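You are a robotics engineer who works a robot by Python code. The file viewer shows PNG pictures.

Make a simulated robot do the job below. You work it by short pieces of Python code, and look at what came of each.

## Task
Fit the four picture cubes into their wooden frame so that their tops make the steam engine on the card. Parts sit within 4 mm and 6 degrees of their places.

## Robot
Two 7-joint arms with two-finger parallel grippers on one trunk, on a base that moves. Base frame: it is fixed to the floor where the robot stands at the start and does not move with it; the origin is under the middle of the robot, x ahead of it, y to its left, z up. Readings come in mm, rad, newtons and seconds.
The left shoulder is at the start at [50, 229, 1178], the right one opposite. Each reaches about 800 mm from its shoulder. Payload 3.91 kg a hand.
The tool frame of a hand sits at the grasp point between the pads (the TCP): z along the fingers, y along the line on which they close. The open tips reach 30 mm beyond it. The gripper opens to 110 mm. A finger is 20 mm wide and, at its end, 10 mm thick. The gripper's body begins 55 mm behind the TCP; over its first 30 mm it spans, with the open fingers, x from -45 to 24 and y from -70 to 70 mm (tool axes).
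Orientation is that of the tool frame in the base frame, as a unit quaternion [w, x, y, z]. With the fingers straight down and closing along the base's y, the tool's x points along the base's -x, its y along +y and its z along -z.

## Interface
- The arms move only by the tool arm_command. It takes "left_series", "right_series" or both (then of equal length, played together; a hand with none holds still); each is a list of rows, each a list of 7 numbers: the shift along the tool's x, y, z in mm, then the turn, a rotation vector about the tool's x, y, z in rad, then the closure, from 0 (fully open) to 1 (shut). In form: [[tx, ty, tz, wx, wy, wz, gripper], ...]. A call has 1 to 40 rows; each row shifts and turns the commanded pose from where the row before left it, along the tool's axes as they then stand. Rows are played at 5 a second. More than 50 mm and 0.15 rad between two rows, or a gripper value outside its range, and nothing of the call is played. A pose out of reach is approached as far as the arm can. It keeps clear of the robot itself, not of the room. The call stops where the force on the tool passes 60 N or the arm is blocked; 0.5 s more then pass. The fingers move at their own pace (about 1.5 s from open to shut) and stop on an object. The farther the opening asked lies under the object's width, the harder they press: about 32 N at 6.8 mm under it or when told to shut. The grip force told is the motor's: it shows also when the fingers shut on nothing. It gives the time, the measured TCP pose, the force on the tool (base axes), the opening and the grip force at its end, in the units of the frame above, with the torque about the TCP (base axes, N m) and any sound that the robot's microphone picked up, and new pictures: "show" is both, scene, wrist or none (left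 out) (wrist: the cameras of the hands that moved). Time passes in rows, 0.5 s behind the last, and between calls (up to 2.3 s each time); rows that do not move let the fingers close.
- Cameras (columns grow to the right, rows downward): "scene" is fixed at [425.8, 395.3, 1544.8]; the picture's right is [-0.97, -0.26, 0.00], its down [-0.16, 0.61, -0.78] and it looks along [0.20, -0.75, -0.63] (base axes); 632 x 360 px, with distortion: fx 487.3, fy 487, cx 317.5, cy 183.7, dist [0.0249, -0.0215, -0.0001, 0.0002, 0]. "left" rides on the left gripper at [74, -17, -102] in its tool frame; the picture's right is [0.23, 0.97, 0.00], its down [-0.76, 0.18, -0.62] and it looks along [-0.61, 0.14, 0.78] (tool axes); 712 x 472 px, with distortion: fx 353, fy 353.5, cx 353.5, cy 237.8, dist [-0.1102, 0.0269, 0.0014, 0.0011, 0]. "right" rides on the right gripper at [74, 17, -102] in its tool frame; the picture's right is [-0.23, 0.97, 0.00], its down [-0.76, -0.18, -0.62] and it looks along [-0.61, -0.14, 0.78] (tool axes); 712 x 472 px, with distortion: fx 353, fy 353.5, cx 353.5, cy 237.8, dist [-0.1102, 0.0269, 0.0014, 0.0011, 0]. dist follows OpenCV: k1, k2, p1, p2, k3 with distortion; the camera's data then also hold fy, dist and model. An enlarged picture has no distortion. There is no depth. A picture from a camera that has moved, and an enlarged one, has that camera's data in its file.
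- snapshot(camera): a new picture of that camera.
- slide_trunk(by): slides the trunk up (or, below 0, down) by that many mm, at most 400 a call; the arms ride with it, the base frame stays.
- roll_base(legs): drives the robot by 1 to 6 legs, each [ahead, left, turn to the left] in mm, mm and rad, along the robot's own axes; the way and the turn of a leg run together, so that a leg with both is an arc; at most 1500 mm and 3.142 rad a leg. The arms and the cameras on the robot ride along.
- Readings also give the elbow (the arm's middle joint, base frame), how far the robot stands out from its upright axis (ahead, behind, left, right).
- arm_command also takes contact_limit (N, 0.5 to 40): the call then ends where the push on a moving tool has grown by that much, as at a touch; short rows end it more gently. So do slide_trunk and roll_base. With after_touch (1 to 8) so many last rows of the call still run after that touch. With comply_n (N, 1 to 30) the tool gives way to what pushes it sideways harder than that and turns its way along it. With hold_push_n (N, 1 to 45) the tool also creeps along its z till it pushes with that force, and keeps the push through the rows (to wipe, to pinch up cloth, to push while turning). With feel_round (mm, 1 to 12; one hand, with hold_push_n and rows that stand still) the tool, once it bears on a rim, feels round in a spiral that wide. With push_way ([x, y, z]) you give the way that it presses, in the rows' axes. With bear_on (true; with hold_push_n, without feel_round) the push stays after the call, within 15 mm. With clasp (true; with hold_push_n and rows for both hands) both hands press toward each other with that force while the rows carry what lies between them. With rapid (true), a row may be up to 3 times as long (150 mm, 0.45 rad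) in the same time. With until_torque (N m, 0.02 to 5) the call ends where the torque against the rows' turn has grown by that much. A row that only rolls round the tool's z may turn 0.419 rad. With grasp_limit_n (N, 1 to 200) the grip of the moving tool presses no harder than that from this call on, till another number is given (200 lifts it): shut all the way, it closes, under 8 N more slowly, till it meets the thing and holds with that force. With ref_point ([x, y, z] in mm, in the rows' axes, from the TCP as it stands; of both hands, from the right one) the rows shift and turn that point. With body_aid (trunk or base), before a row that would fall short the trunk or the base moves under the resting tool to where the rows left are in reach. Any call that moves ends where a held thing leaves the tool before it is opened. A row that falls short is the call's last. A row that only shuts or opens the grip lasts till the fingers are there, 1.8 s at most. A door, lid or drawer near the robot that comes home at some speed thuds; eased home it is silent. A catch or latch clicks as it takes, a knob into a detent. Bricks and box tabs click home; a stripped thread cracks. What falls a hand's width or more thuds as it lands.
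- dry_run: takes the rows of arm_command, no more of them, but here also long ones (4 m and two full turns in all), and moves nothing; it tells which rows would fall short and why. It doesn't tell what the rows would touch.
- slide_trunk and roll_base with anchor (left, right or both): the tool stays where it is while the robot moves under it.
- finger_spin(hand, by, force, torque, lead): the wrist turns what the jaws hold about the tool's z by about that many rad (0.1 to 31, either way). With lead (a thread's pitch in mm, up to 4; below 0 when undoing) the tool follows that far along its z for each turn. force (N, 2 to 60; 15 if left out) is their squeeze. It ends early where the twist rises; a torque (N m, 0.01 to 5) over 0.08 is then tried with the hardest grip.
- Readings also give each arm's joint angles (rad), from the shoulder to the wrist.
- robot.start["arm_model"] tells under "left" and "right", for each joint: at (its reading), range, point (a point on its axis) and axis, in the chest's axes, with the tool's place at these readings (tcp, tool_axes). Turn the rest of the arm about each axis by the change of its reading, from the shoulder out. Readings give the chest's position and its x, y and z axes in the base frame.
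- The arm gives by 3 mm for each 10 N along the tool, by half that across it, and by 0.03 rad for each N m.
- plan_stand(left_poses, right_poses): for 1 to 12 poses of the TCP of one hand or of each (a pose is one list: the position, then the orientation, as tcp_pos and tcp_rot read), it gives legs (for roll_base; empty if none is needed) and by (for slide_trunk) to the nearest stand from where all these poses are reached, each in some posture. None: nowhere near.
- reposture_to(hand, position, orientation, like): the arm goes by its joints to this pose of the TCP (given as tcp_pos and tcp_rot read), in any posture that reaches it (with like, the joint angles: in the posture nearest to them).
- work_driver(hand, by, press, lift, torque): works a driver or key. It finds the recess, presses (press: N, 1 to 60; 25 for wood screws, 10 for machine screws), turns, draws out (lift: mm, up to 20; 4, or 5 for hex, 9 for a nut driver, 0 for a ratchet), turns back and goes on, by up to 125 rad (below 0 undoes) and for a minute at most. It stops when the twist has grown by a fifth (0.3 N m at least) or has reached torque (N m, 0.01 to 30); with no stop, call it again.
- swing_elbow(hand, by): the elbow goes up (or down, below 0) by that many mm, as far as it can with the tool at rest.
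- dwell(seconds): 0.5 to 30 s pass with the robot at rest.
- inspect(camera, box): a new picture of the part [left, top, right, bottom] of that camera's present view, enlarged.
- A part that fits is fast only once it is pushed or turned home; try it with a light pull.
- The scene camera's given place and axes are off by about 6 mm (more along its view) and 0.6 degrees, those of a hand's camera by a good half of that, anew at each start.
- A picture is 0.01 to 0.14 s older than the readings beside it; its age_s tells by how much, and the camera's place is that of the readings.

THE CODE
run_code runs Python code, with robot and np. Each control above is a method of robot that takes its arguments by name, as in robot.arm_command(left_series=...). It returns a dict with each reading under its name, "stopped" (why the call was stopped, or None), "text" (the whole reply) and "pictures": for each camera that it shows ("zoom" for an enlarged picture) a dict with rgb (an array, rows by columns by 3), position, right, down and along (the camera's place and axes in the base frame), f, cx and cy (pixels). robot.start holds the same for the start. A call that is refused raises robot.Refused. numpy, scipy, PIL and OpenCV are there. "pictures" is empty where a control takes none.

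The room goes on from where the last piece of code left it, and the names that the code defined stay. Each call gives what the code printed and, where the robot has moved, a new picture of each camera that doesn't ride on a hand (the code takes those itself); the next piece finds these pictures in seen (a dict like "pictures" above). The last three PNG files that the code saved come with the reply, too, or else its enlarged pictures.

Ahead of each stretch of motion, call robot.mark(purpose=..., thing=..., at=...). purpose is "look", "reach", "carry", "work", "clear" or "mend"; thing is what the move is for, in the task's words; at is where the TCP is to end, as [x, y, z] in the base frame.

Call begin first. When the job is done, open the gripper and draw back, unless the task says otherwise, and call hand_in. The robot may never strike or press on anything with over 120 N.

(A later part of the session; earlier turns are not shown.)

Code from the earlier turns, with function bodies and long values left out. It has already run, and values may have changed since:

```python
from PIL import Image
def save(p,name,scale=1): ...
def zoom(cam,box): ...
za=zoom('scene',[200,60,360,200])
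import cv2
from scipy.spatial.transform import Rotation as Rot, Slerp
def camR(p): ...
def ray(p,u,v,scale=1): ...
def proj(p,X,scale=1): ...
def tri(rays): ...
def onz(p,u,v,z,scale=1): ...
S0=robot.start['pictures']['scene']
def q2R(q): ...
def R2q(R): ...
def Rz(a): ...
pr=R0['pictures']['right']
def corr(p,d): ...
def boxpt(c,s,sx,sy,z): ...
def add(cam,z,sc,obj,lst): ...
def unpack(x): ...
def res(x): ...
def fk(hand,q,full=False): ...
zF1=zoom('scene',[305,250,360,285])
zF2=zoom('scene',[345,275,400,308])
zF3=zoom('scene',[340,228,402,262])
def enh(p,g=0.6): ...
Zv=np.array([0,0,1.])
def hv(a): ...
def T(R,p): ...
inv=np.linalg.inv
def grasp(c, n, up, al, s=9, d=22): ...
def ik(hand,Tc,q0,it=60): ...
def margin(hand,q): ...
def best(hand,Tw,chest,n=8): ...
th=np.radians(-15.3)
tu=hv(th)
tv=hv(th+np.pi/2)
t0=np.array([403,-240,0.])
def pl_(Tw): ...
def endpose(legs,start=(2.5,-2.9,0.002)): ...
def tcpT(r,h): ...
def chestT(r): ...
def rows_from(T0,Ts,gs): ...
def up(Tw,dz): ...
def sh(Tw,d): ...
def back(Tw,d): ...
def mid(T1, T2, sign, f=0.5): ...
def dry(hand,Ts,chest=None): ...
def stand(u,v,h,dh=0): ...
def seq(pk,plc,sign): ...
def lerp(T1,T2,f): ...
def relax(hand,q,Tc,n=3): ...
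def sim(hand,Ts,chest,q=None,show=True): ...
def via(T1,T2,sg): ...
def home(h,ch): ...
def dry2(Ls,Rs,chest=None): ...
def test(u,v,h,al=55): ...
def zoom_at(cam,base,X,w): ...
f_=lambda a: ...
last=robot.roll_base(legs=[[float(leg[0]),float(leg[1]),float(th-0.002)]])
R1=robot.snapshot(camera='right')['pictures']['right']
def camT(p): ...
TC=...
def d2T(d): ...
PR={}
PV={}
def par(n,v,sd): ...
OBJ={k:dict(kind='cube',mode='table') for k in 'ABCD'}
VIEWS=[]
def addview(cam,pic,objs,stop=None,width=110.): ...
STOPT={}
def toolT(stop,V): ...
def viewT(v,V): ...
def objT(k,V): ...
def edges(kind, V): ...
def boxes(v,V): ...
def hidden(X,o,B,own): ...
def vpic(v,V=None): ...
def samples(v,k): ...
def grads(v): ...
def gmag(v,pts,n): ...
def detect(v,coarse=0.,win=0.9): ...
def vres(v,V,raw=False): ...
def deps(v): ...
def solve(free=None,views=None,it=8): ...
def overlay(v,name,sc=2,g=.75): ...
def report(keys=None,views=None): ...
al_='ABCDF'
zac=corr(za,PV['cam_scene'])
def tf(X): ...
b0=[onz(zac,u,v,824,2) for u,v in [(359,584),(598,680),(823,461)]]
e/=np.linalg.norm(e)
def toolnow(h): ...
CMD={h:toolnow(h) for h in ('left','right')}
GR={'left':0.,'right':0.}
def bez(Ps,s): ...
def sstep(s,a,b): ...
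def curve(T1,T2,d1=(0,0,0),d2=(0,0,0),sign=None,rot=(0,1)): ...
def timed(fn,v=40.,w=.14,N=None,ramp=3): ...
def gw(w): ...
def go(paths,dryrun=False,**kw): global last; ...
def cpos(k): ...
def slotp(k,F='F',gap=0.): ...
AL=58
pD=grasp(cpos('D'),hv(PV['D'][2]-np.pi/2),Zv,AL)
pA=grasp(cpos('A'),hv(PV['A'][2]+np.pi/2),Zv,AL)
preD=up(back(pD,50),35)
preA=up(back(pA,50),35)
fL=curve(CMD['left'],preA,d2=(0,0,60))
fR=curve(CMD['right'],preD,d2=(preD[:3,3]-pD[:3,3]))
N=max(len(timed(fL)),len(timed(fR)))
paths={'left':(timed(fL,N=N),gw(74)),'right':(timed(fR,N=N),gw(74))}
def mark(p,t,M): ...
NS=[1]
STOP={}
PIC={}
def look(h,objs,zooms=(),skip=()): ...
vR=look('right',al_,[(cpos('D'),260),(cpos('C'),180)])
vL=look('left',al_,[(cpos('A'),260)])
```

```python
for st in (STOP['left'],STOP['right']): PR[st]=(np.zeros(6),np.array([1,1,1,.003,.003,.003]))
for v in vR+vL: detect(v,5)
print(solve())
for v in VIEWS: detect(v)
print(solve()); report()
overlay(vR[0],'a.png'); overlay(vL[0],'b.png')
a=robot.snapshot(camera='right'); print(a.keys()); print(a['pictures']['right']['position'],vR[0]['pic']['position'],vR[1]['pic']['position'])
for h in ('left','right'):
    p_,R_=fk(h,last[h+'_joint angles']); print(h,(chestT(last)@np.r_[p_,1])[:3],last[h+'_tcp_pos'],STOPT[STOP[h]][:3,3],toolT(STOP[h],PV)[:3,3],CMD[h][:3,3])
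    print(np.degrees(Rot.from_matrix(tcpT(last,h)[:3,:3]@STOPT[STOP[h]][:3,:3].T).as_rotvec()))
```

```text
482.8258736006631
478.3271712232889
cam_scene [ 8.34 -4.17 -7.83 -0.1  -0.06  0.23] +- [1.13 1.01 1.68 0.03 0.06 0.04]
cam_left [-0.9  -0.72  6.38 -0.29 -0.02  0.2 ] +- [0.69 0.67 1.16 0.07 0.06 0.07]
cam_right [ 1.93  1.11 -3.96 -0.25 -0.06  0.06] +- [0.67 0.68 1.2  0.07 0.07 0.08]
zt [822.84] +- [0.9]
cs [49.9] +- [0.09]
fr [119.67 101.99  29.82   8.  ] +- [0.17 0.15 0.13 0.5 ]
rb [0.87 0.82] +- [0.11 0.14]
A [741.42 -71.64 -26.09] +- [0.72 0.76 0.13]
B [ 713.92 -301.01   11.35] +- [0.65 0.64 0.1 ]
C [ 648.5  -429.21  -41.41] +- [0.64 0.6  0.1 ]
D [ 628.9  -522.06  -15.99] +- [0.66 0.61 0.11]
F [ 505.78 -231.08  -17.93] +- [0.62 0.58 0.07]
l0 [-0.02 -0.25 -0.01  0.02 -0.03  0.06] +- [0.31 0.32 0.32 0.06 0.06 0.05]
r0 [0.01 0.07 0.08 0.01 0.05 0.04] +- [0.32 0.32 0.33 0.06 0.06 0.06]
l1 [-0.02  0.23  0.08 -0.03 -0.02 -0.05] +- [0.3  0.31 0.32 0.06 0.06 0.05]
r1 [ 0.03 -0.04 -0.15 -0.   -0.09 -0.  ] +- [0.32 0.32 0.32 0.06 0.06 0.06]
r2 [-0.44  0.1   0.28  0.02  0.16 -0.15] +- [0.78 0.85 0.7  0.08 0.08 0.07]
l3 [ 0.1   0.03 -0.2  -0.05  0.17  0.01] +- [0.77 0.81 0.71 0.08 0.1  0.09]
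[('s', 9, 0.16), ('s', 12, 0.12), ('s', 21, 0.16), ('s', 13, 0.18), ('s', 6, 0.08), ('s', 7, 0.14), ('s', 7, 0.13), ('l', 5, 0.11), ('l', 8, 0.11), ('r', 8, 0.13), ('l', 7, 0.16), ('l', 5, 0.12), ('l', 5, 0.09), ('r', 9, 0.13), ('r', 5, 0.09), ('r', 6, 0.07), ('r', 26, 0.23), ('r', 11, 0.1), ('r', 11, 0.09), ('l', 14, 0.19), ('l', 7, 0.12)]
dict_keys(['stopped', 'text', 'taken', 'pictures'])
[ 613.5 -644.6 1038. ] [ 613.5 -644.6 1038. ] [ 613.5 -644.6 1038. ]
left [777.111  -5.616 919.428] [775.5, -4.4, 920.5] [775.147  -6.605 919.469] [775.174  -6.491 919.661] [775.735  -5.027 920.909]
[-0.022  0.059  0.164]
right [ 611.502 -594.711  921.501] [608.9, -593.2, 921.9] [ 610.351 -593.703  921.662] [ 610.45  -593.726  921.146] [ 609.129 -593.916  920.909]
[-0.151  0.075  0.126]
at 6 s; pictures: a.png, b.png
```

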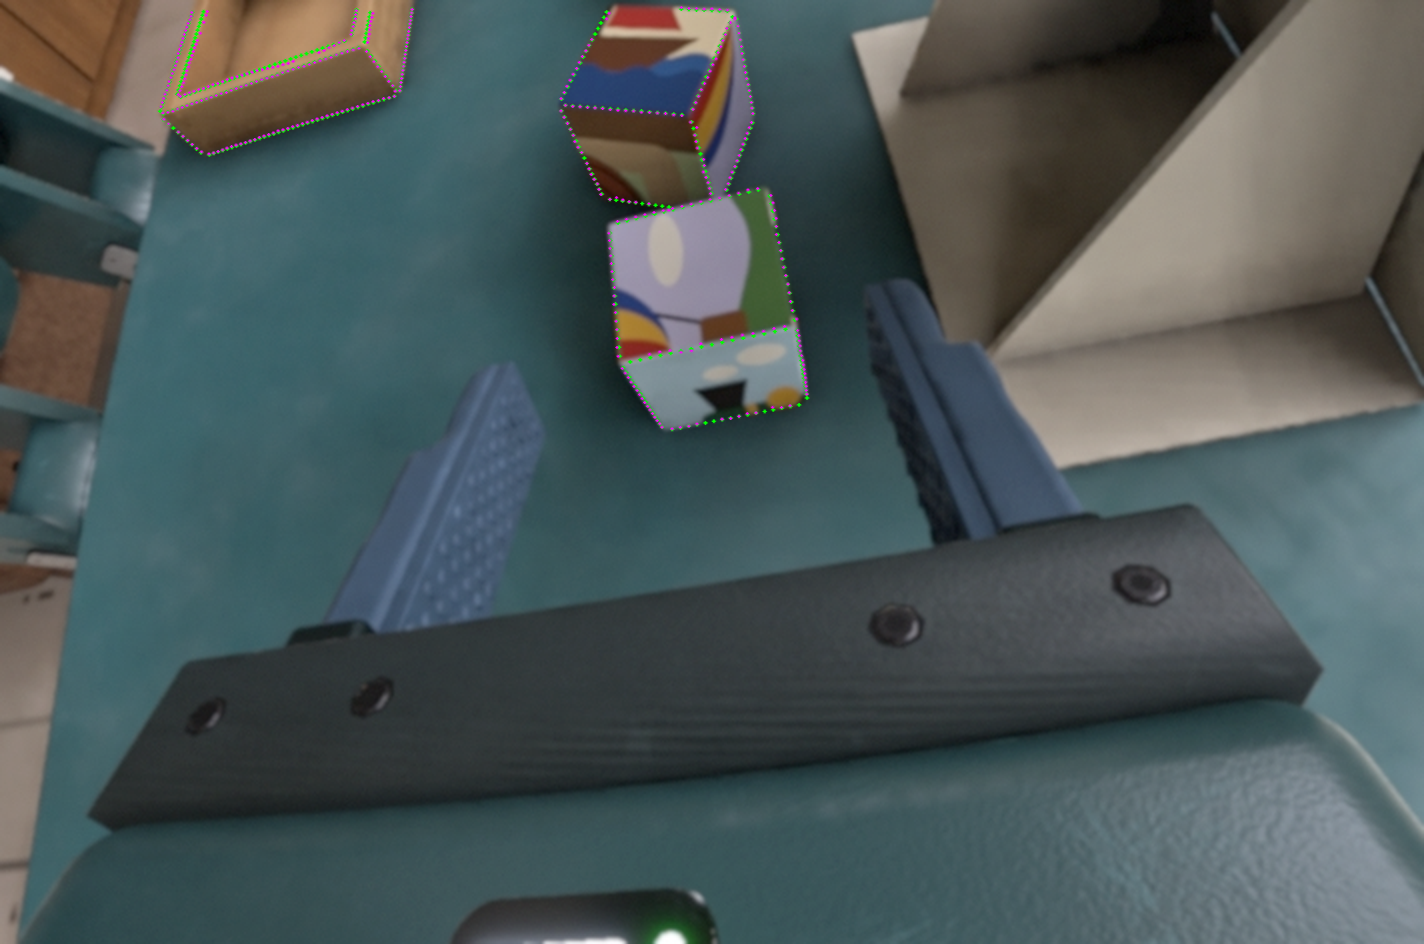

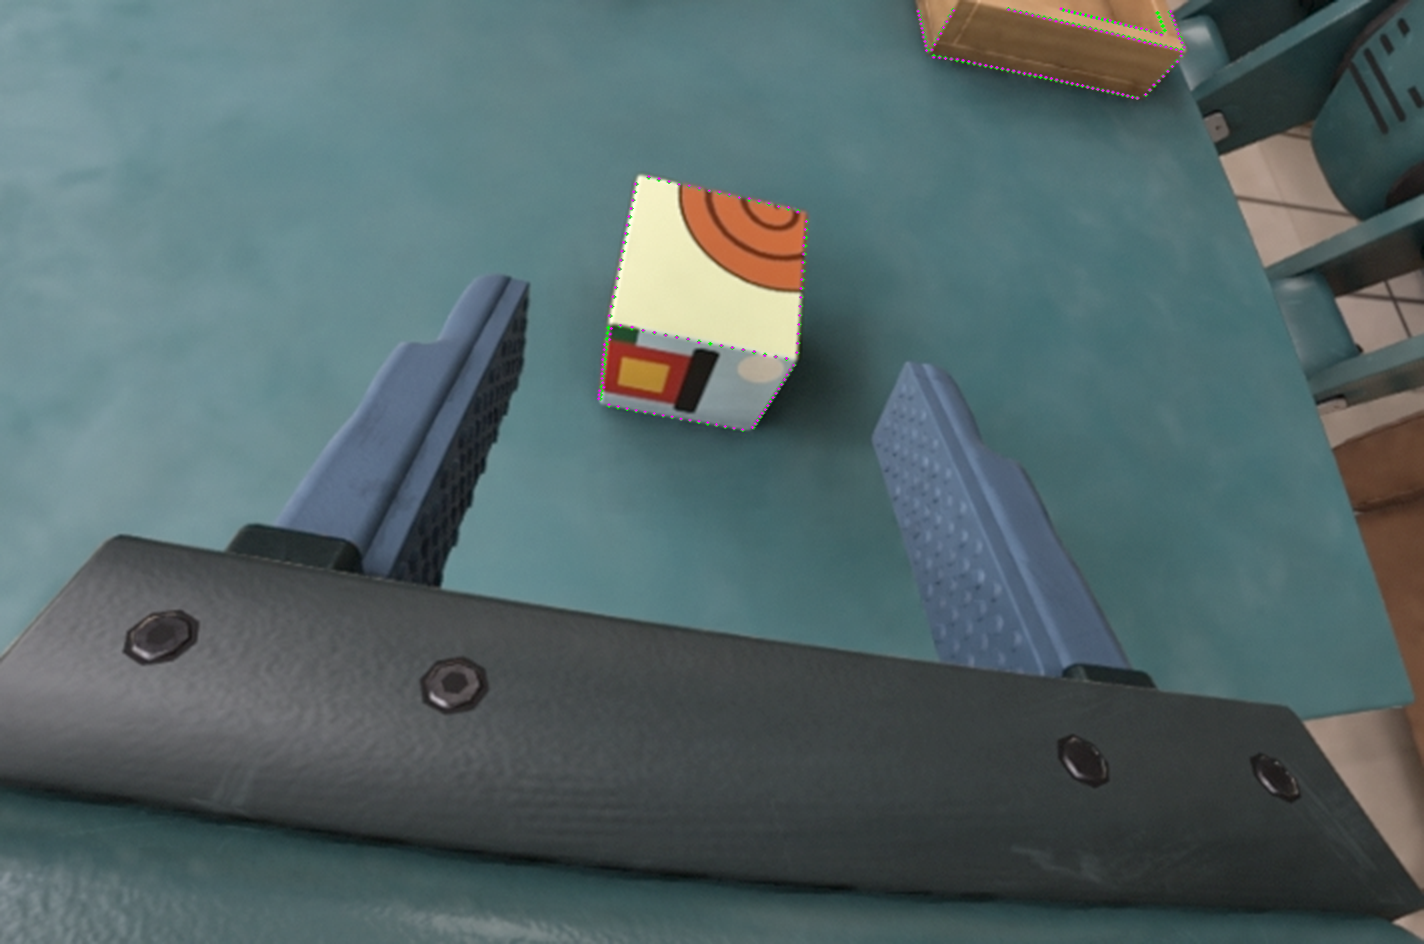

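```python
pD=grasp(cpos('D'),hv(PV['D'][2]-np.pi/2),Zv,AL)
def approach(h,Tg,w,v=22):
    Ts=timed(curve(CMD[h],Tg,d2=-25*Tg[:3,2]),v=v,ramp=2)
    return {h:(Ts+[Tg,Tg],[gw(w)]*(len(Ts)+1)+[1.])}
paths=approach('right',pD,74)
d_=go(paths,True); print(d_)
assert 'every row' in d_
mark('reach','picture cube with the chimney',pD)
go(paths)
def inhand(h,G,parn,st=None):
    k=parn+'@'+str(NS[0]+1); st=st or h[0]+str(NS[0]+1)
    if parn not in PV: par(parn,np.zeros(6),[3,.3,3,.003,.05,.003])
    OBJ[k]=dict(kind='cube',mode='hand',stop=st,G=G,par=parn); return k
GD=inv(pD)@objT('D',PV)
k=inhand('right',GD,'hD')
vR=look('right',['A','B','C','F',k],[(cpos('D'),330)])
for v in vR: detect(v,2)
solve()
for v in vR: detect(v)
print(solve()); report(['cam_right','zt','hD','F',STOP['right']],vR); print(objT(k,PV),objT('D',PV))
overlay(vR[0],'a.png'); overlay(vR[1],'b.png')
```

```text
every row is in reach
t 8.9 stopped None []
right at [ 621.633 -551.11   861.372] err [1.485 1.5   0.343] [ 0.151 -0.144 -0.113] read-cam [-1.233 -0.69   0.328]
   F [0.0, -0.6, 0.2] w 49.5 31.6 q [0.768, 0.75, -0.792, 1.026, -1.098, 1.401, -1.649] elbow [291.1, -637.5, 1019.2] chest [189.1, -165.5, 1178.4]
556.2085218091215
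cam_right [ 2.59  1.01 -4.   -0.2  -0.06 -0.02] +- [0.5  0.35 0.75 0.07 0.06 0.06]
zt [822.47] +- [0.59]
hD [-0.41 -0.26 -1.01 -0.35  0.23 -0.01] +- [0.41 0.26 0.67 0.13 0.19 0.12]
F [ 505.71 -230.23  -17.9 ] +- [0.48 0.41 0.06]
r4 [-0.03 -0.   -0.44  0.05 -0.01 -0.04] +- [0.31 0.32 0.3  0.05 0.06 0.05]
[('r', 21, 0.18), ('r', 10, 0.11)]
[[   0.961    0.276    0.003  629.876]
 [  -0.277    0.961    0.002 -521.039]
 [  -0.002   -0.003    1.     847.421]
 [   0.       0.       0.       1.   ]] [[   0.962    0.275    0.     629.   ]
 [  -0.275    0.962   -0.    -521.16 ]
 [  -0.       0.       1.     847.413]
 [   0.       0.       0.       1.   ]]
at 9 s; pictures: scene, a.png, b.png
```

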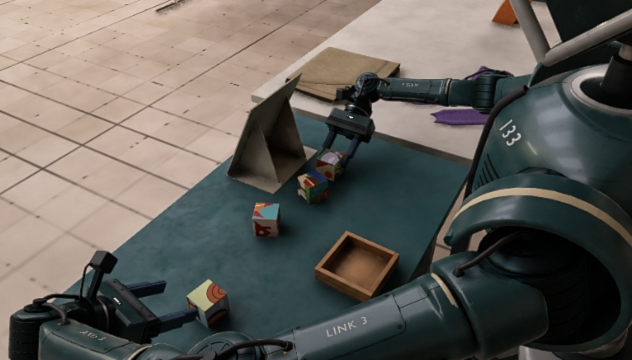

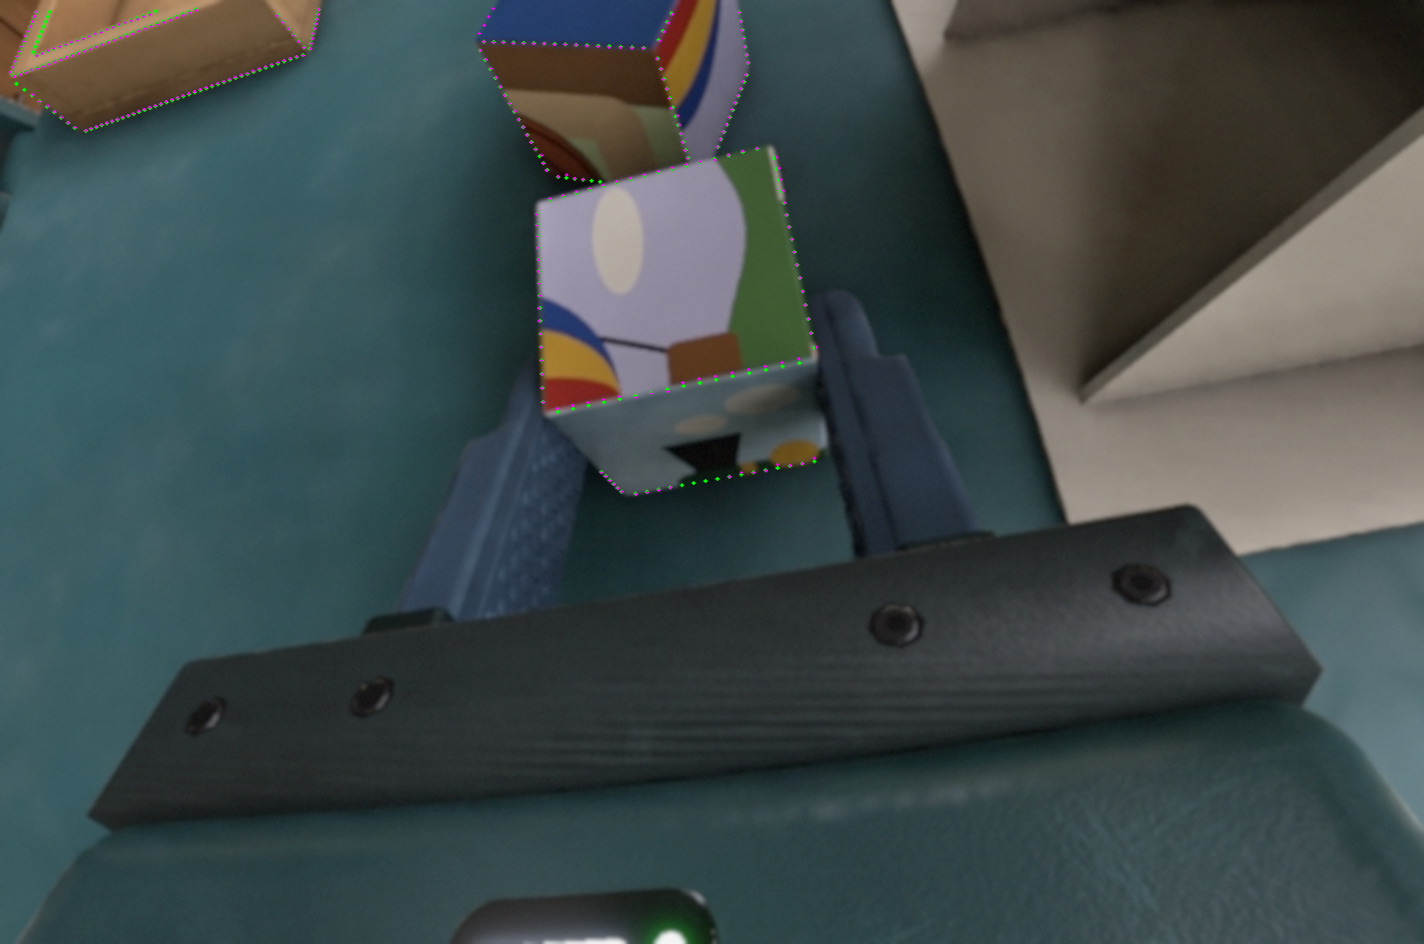

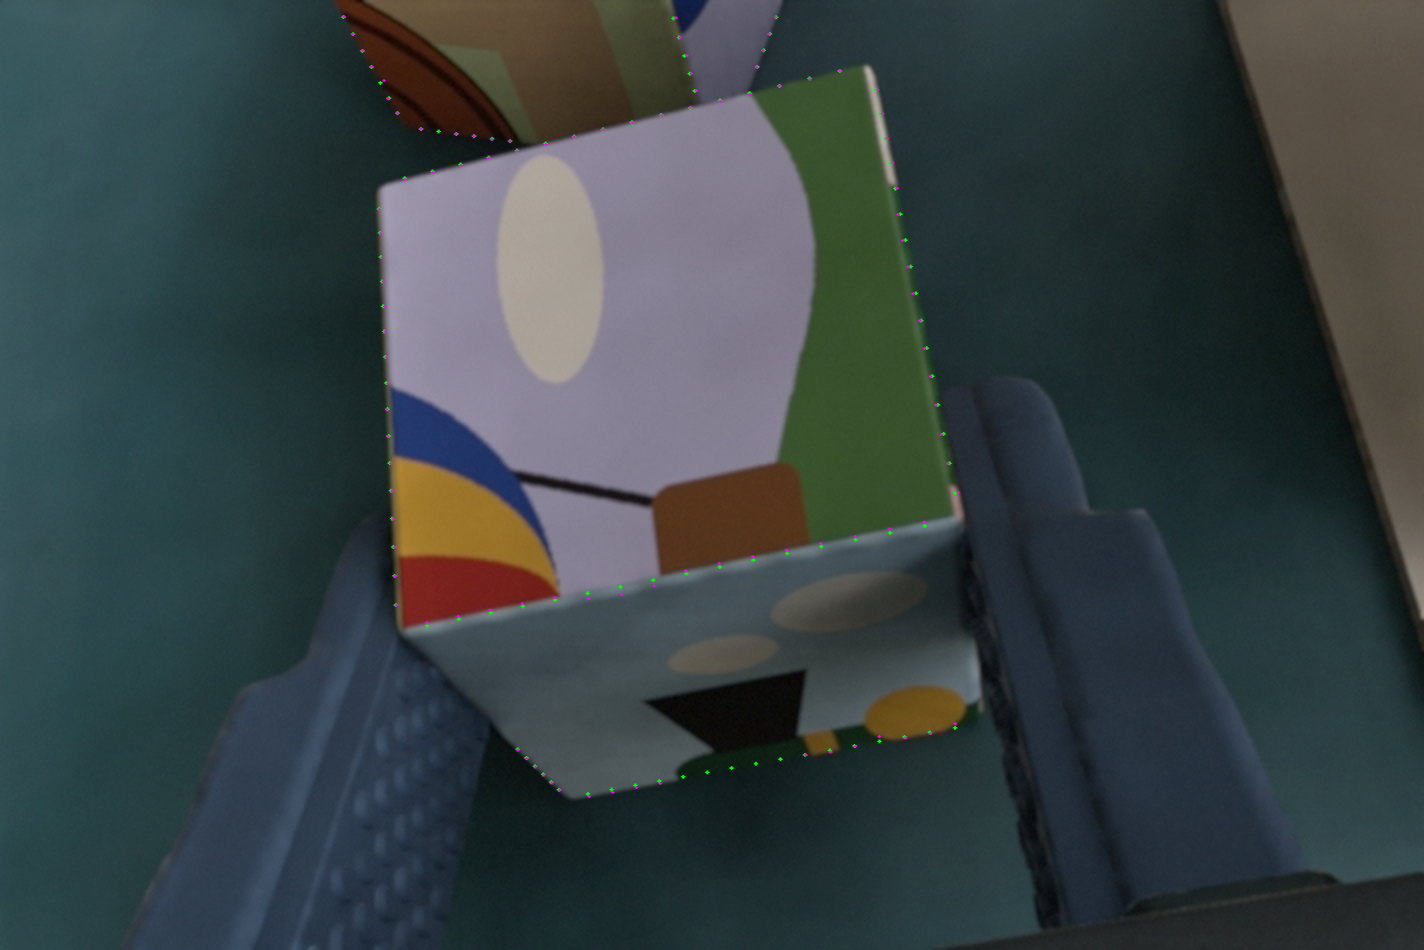

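```python
def handprior(parn,G):
    ax=int(np.abs(G[1,:3]).argmax()); sd=np.array([3,3,3,.004,.004,.004]); sd[ax]=.3; sd[3+ax]=.05
    PR[parn]=(np.zeros(6),sd)
def inhand(h,G,parn,st=None):
    k=parn+'@'+str(NS[0]+1); st=st or h[0]+str(NS[0]+1)
    if parn not in PV: par(parn,np.zeros(6),1); handprior(parn,G)
    OBJ[k]=dict(kind='cube',mode='hand',stop=st,G=G,par=parn); return k
handprior('hD',GD); solve(); report(['cam_right','cam_left','zt','hD','F','fr','cs'],vR)
def grid(xs,ys,zs): return np.array(np.meshgrid(xs,ys,zs)).reshape(3,-1).T
ls=np.linspace
def handpts(h,w):
    s=-1 if h=='left' else 1
    ring=np.array([[50*np.cos(a),50*np.sin(a),z] for a in ls(0,6.28,13) for z in (-120,-150,-190,-235)])
    return dict(finger=np.vstack([grid([-10,0,10],[-w/2-10,-w/2,w/2,w/2+10],ls(-55,30,18)),grid([-10,10],[-w/2-18,w/2+18],ls(-55,5,7))]),
        body=grid(ls(-45,24,6),ls(-72,72,9),[-55,-70,-85,-110]),cam=grid([52,75,100],17*s+np.array([-28,0,28]),[-88,-110,-135]),wrist=ring)
def bdist(X,M,hs):
    d=np.abs((X-M[:3,3])@M[:3,:3])-hs; return (np.linalg.norm(np.maximum(d,0),axis=1)+np.minimum(d.max(1),0)).min()
def clearance(h,Ts,w,objs,G=None,show=40):
    pts=handpts(h,w)
    if G is not None: pts['held']=grid(ls(-25,25,5),ls(-25,25,5),ls(-25,25,5))@G[:3,:3].T+G[:3,3]
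    z0=PV['zt'][0]; B=boxes(dict(objs=objs,cam='scene'),PV)
    B+=[(T(Rz(th),t0+280*tu+(z0-15)*Zv),np.array([280,900,15]),'table'),(T(Rz(th),t0+440*tu-178*tv+(z0+2)*Zv),np.array([72,101,2]),'card'),
        (T(Rz(th),t0+445*tu-178*tv+(z0+40)*Zv),np.array([68,80,40]),'card'),(T(Rz(th),t0+460*tu-178*tv+(z0+107)*Zv),np.array([52,101,107]),'card')]
    out={}
    for n,p in pts.items():
        X=np.vstack([p@M[:3,:3].T+M[:3,3] for M in Ts])
        for M,hs,k in B: out[n,k]=min(out.get((n,k),1e9),bdist(X,M,hs))
    return {a+'-'+b:round(float(d),1) for (a,b),d in out.items() if d<show}
def faxes(F='F'): return hv(PV[F][2]),hv(PV[F][2]+np.pi/2)
fu,fv=faxes()
RD=np.array([-fv,-Zv,fu]).T
Gd=GD@d2T(PV['hD'])
plD=T(RD,slotp('D',gap=3))@inv(Gd)
Ts=timed(curve(CMD['right'],up(plD,34),d1=np.array([0,0,130])-25*tu,d2=(0,0,90),sign=1,rot=(.06,.94)),v=35,w=.145)
print(len(Ts),go({'right':(Ts,1.)},True)); print(clearance('right',Ts[1:],50,'ABCF',Gd))
```

```text
cam_right [ 2.73  1.06 -4.96 -0.27 -0.08  0.01] +- [0.35 0.43 0.91 0.07 0.05 0.06]
cam_left [-0.11 -0.42  6.   -0.29 -0.01  0.18] +- [0.57 0.57 0.94 0.07 0.06 0.07]
zt [823.07] +- [0.68]
hD [-0.17 -0.78 -0.3  -0.95  0.05  0.03] +- [0.25 0.47 0.78 0.16 0.15 0.13]
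F [ 505.75 -230.26  -17.92] +- [0.43 0.41 0.06]
fr [119.71 102.03  29.83   8.  ] +- [0.16 0.14 0.12 0.5 ]
cs [49.91] +- [0.08]
[('r', 21, 0.17), ('r', 10, 0.07)]
21 every row is in reach
{'finger-F': 37.5, 'finger-table': 34.8, 'body-card': 36.0, 'held-C': 15.9, 'held-F': 12.5, 'held-table': 20.2}
at 9 s; pictures: scene
```

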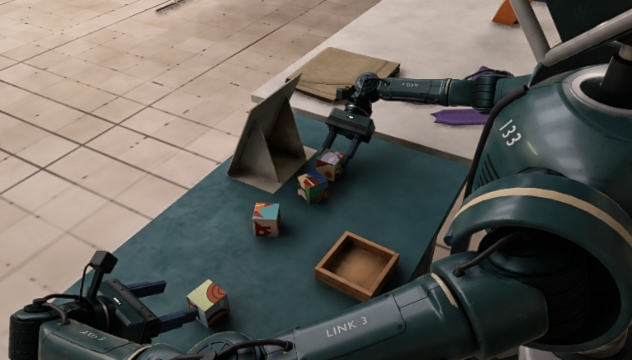

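```python
Ts=timed(curve(CMD['right'],up(plD,34),d1=np.array([0,0,150])-25*tu-10*tv,d2=(0,0,90),sign=1,rot=(.06,.94)),v=35,w=.145)
d_=go({'right':(Ts,1.)},True); assert 'every row' in d_
mark('carry','picture cube with the chimney',plD)
go({'right':(Ts,1.)})
def scenelook(objs,X,w=105,hands=(),skip=()):
    v=addview('scene',zoom_at('scene',corr(S0,PV['cam_scene']),X,w),objs); v['hands']=[(STOP[h],last[h+'_gripper_width']) for h in hands]; v['skip']=list(skip); return v
def fit(vs,c=2):
    for v in vs: detect(v,c)
    solve(it=6)
    for v in vs: detect(v)
    solve(it=6)
def rel(k,F='F',V=None):
    V=V or PV; M=inv(objT(F,V))@objT(k,V); Rr=np.round(M[:3,:3])
    print(k,'in frame: pos',M[:3,3]-[0,0,33],'rot deg',np.degrees(Rot.from_matrix(M[:3,:3]@Rr.T).as_rotvec())); return M
k=inhand('right',GD,'hD2')
ob=['A','B','C','F',k]
vR=look('right',ob,[(slotp('D')+[0,0,20],380)])
vS=scenelook(ob,slotp('D')+[-20,-20,5],140,['right'])
fit(vR+[vS]); report(['cam_right','cam_scene','zt','hD','hD2','F','fr','cs',STOP['right']],vR+[vS]); rel(k)
overlay(vR[0],'a.png'); overlay(vS,'b.png')
```

```text
t 13.7 stopped None []
right at [ 546.868 -218.9    922.096] err [-0.261  0.657  0.8  ] [ 0.236 -0.079 -0.081] read-cam [ 0.532 -1.5   -1.096]
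   F [0.7, 0.0, -0.9] w 49.5 31.7 q [1.274, 0.101, -1.478, 1.37, -1.347, 1.709, 1.333] elbow [458.6, -487.7, 1089.2] chest [189.1, -165.5, 1178.4]
cam_right [ 3.43  0.94 -2.9  -0.21 -0.08  0.02] +- [0.22 0.35 0.46 0.05 0.05 0.05]
cam_scene [ 7.47 -2.46 -7.57 -0.09 -0.08  0.23] +- [0.91 0.72 0.95 0.03 0.05 0.04]
zt [821.63] +- [0.38]
hD [ 0.26  0.03 -2.13 -0.88  0.09  0.03] +- [0.17 0.37 0.37 0.15 0.15 0.13]
hD2 [-0.03  0.06 -2.17 -0.84  0.16  0.11] +- [0.16 0.36 0.35 0.12 0.11 0.12]
F [ 506.71 -229.96  -17.94] +- [0.26 0.27 0.05]
fr [119.67 101.95  29.82   8.  ] +- [0.14 0.12 0.11 0.5 ]
cs [49.84] +- [0.07]
r5 [-0.17  0.31  0.27  0.    0.05  0.03] +- [0.33 0.29 0.26 0.06 0.06 0.05]
[('r', 14, 0.15), ('r', 14, 0.1), ('s', 21, 0.18)]
hD2@5 in frame: pos [19.658 22.726 35.207] rot deg [ 0.317 -0.152 -0.192]
at 14 s; pictures: scene, a.png, b.png
```

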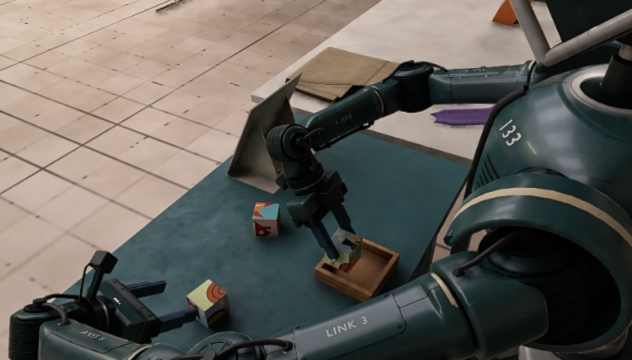

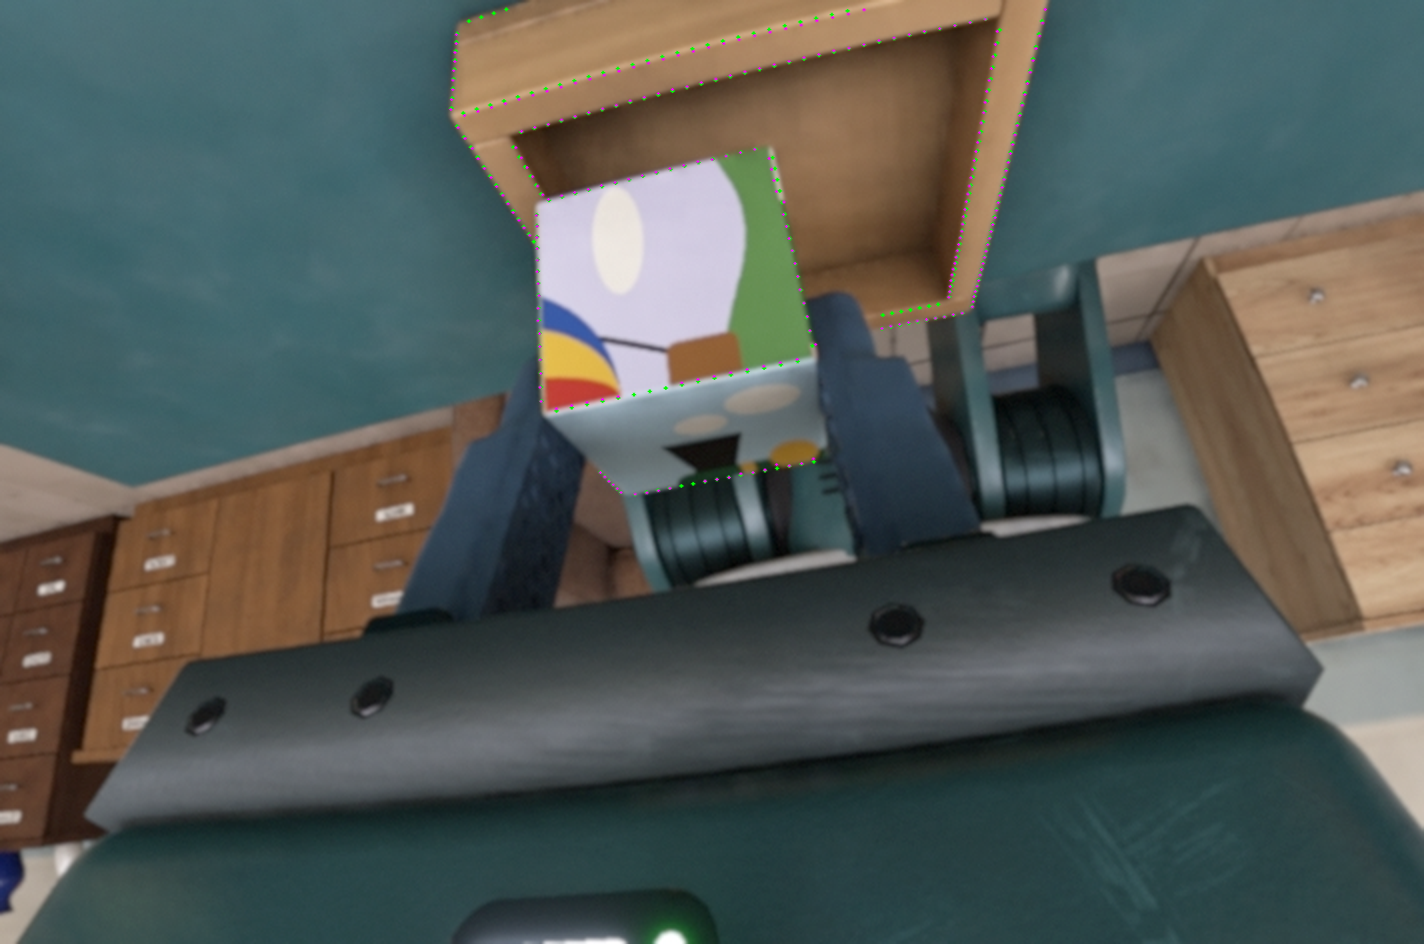

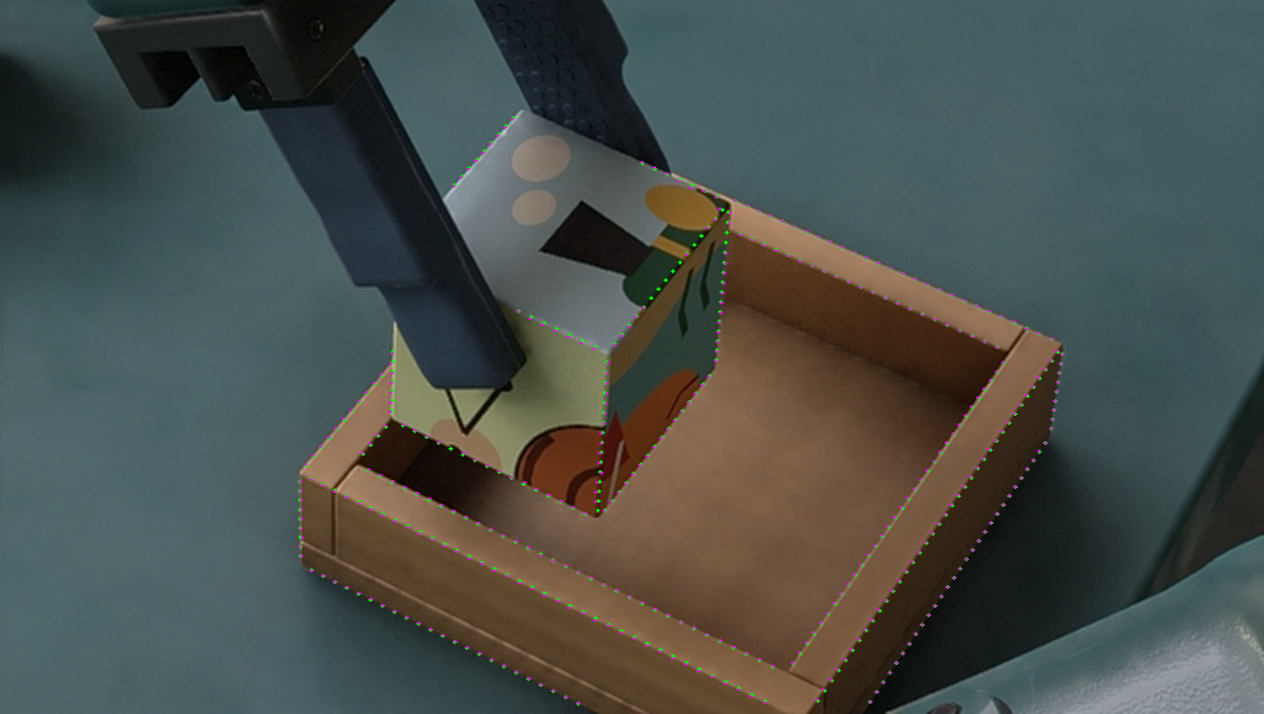

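```python
def cmd_for(h,k,p,F='F',rv=(0,0,0)):
    Fm=objT(F,PV); Cc=objT(k,PV); Rr=np.round((inv(Fm)@Cc)[:3,:3])
    Cd=Fm@T(Rot.from_rotvec(np.radians(rv)).as_matrix()@Rr,np.array(p,float)+[0,0,33])
    return Cd@inv(Cc)@CMD[h]
Ts=[cmd_for('right',k,p) for p in [(21.3,23.2,32.5),(23,23.8,28),(24,24.2,23),(24.6,24.6,18),(25.1,25.1,13),(25.6,25.6,8.5),(26,26,4.5),(26.2,26.2,1.5),(26.2,26.2,0)]]
go({'right':(Ts,1.)},contact_limit=5)
def newF(n,old): par(n,PV[old],[5,5,.1]); OBJ[n]=dict(kind='frame',mode='table'); return n
Fk=newF('F1','F')
k=inhand('right',GD,'hD2'); ob=['A','B','C',Fk,k]
vR=look('right',ob,[(slotp('D'),380)]); vS=scenelook(ob,slotp('D')+[-20,-20,0],140,['right'])
fit(vR+[vS],1.5); report(['zt','hD2','F',Fk,STOP['right']],vR+[vS]); rel(k,Fk)
overlay(vR[0],'a.png'); overlay(vS,'b.png')
```

```text
t 15.8 stopped None []
right at [ 554.442 -218.234  886.031] err [-0.131 -0.157 -0.019] [-0.045 -0.039  0.04 ] read-cam [-1.142  0.134 -0.131]
   F [0.3, 0.5, -0.4] w 49.5 32.1 q [1.23, 0.068, -1.518, 1.279, -1.389, 1.677, 1.262] elbow [455.8, -479.8, 1076.3] chest [189.1, -165.5, 1178.4]
zt [821.16] +- [0.35]
hD2 [-0.    0.09 -2.71 -0.84  0.1   0.14] +- [0.15 0.34 0.3  0.09 0.09 0.1 ]
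F [ 506.87 -230.11  -17.93] +- [0.24 0.23 0.05]
F1 [ 507.3  -230.31  -17.87] +- [0.25 0.24 0.09]
r6 [-0.92 -0.14 -0.03  0.02  0.03 -0.01] +- [0.24 0.23 0.21 0.06 0.05 0.06]
[('r', 14, 0.14), ('r', 13, 0.09), ('s', 17, 0.12)]
hD2@6 in frame: pos [24.93  25.844  0.263] rot deg [-0.214 -0.03   0.134]
at 16 s; pictures: scene, a.png, b.png
```

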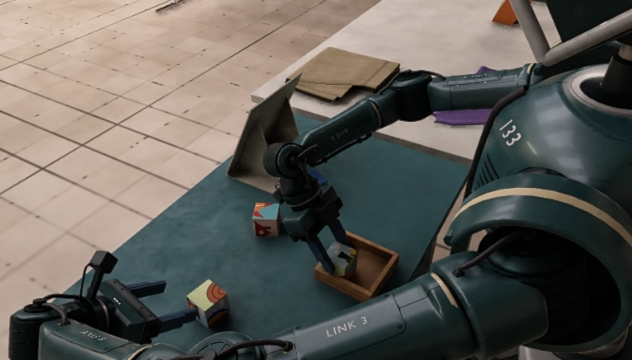

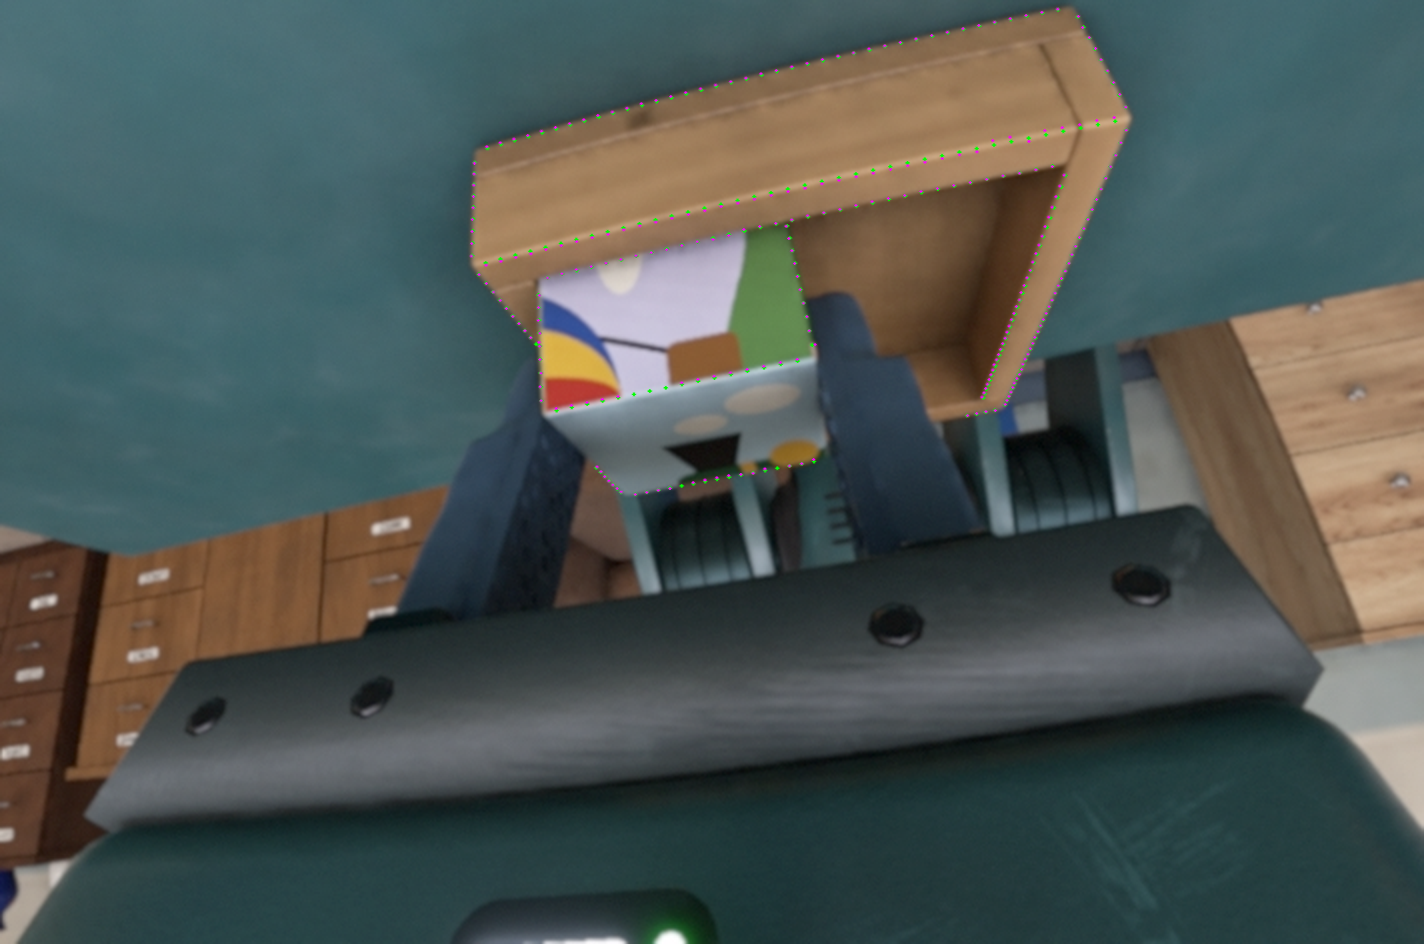

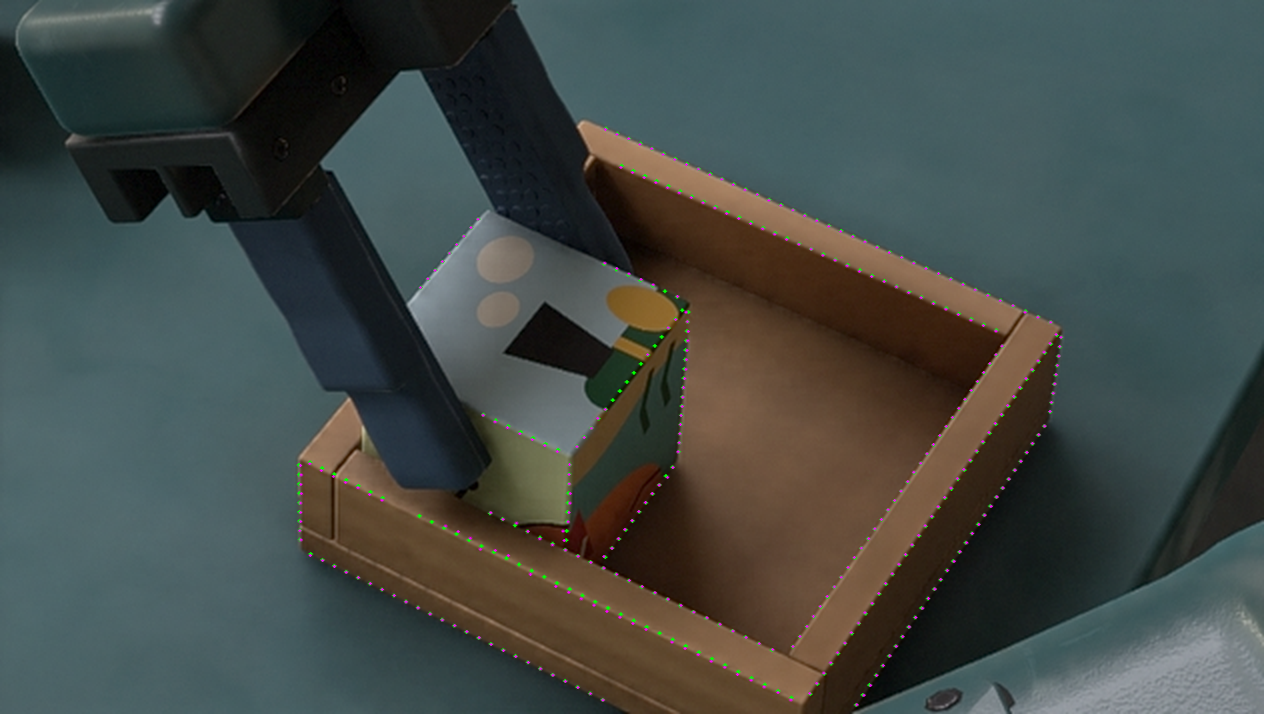

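```python
def shift(p,q,box):
    l,t,r,b=box; A=cv2.cvtColor(p['rgb'],cv2.COLOR_RGB2GRAY).astype(np.float32)[t:b,l:r]; B=cv2.cvtColor(q['rgb'],cv2.COLOR_RGB2GRAY).astype(np.float32)[t:b,l:r]
    cc,W=cv2.findTransformECC(A,B,np.eye(2,3,dtype=np.float32),cv2.MOTION_TRANSLATION); return cc,W[:,2]
n1=zoom('scene',[305,250,360,285]); n2=zoom('scene',[345,275,400,308]); n3=zoom('scene',[340,228,402,262])
print(shift(zF1,n1,(110,180,175,320)),shift(zF2,n2,(220,190,350,345)),shift(zF3,n3,(500,220,625,350)),n1['f']/930)
save(enh(n1),'a.png',2)
g1=zoom('right',[225,95,343,174]); g2=zoom('right',[335,70,453,149]); save(g1,'b.png',1.5); save(g2,'c.png',1.5)
```

```text
(0.9791106353564382, array([-2.192,  0.132], dtype=float32)) (0.8354464091015097, array([ 11.01 , -88.628], dtype=float32)) (0.9638087889465122, array([-1.733, -1.153], dtype=float32)) 5.35236559139785
at 16 s; pictures: a.png, b.png, c.png
```

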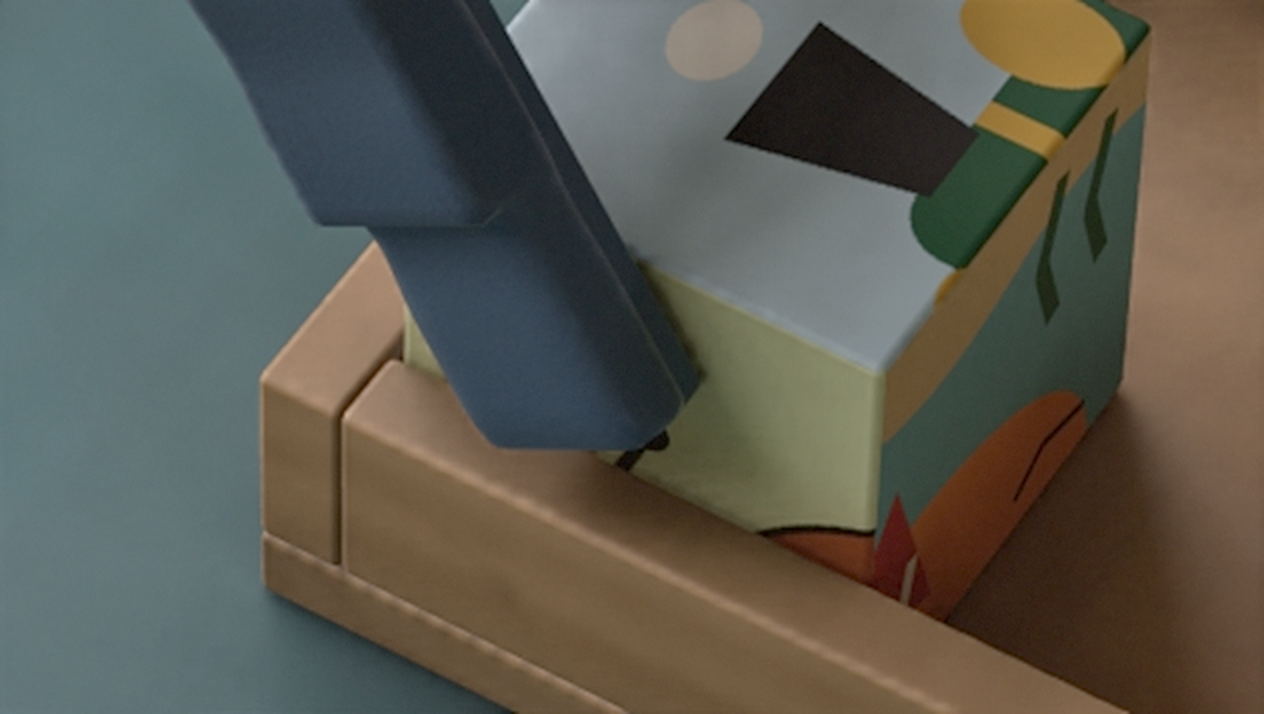

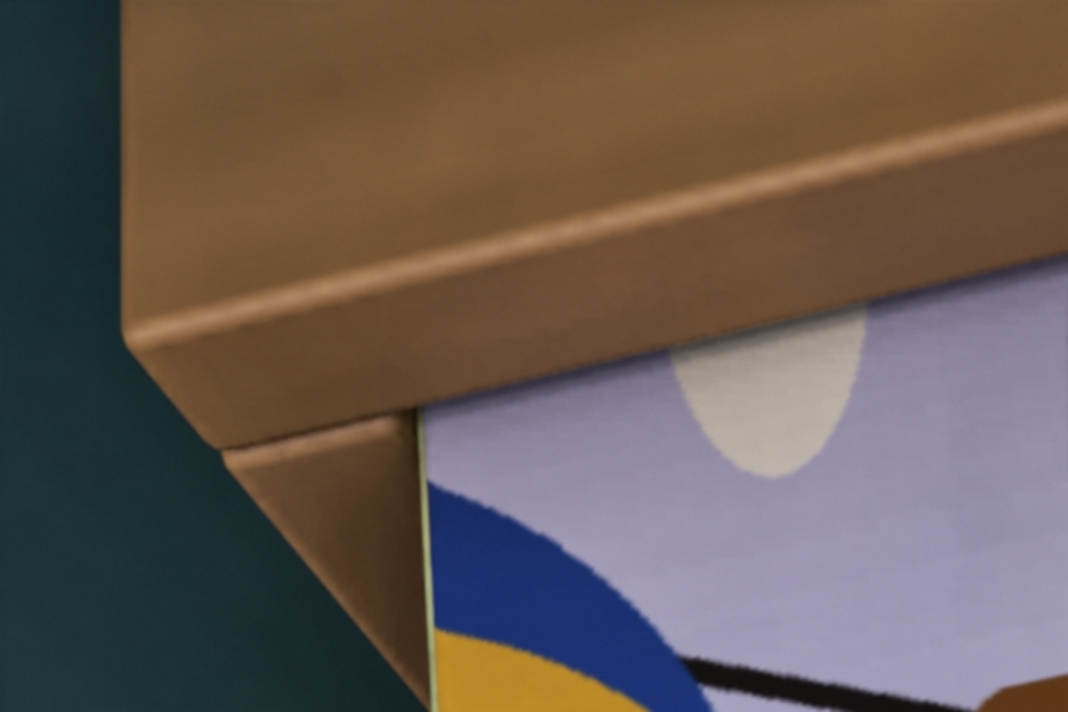

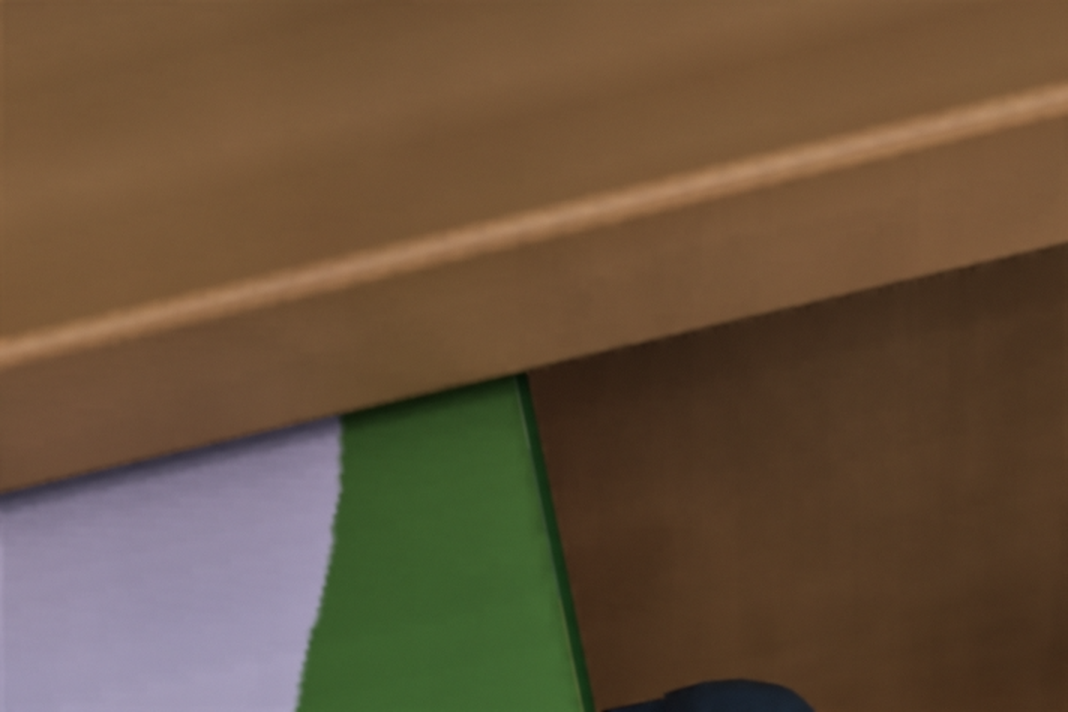

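```python
def wire(v,name,sc=2,keys=None,crop=None):
    q=vpic(v); im=np.array(Image.fromarray(enh(v['pic'],.7)['rgb']).resize((int(q['rgb'].shape[1]*sc),int(q['rgb'].shape[0]*sc)),Image.LANCZOS))
    for k in keys or v['objs']:
        M=objT(k,PV)
        for m,d,h,a,b in edges(OBJ[k]['kind'],PV):
            X=(m+ls(-h,h,int(h*1.5))[:,None]*d)@M[:3,:3].T+M[:3,3]
            if (((X-q['position'])@q['along'])<20).any(): continue
            for u in proj(q,X,sc):
                if abs(u).max()<1e4: cv2.circle(im,(int(u[0]*16),int(u[1]*16)),14,(0,255,0) if OBJ[k]['kind']=='cube' else (255,0,0),-1,cv2.LINE_AA,4)
    if crop: im=im[crop[1]:crop[3],crop[0]:crop[2]]
    Image.fromarray(im).save(name)
v1=addview('scene',n1,ob); v1['hands']=vS['hands']
v2=addview('right',g1,ob,STOP['right'],49.5)
wire(v1,'a.png',2,[k,Fk]); wire(v2,'b.png',2,[k,Fk])
for v in (vS,vR[1]):
    print([(e['k'][0],e['i'],int(e['sil']),round(float(np.median(x)),2)) for e,x in zip(v['E'],vres(v,PV,True))])
```

```text
[('F', 3, 1, -0.2), ('F', 4, 0, 0.49), ('F', 5, 1, 0.07), ('F', 6, 1, 0.03), ('F', 8, 0, -0.16), ('F', 9, 1, 0.05), ('F', 10, 1, 0.08), ('F', 11, 1, 0.07), ('F', 12, 1, -0.13), ('F', 13, 0, -0.24), ('h', 1, 1, -0.1), ('h', 2, 1, 0.03), ('h', 3, 0, -0.01), ('h', 6, 1, 0.08), ('h', 7, 0, -0.08), ('h', 9, 1, 0.22), ('h', 11, 0, -0.33)]
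[('F', 0, 0, -0.34), ('F', 1, 1, -0.03), ('F', 2, 1, 0.08), ('F', 3, 1, -0.03), ('F', 4, 1, -0.01), ('F', 8, 1, 0.17), ('F', 12, 1, 0.06), ('F', 13, 0, -0.16), ('h', 2, 0, 0.01), ('h', 3, 1, -0.09), ('h', 4, 1, -0.09), ('h', 5, 1, -0.17), ('h', 11, 1, -0.02)]
at 16 s; pictures: a.png, b.png
```

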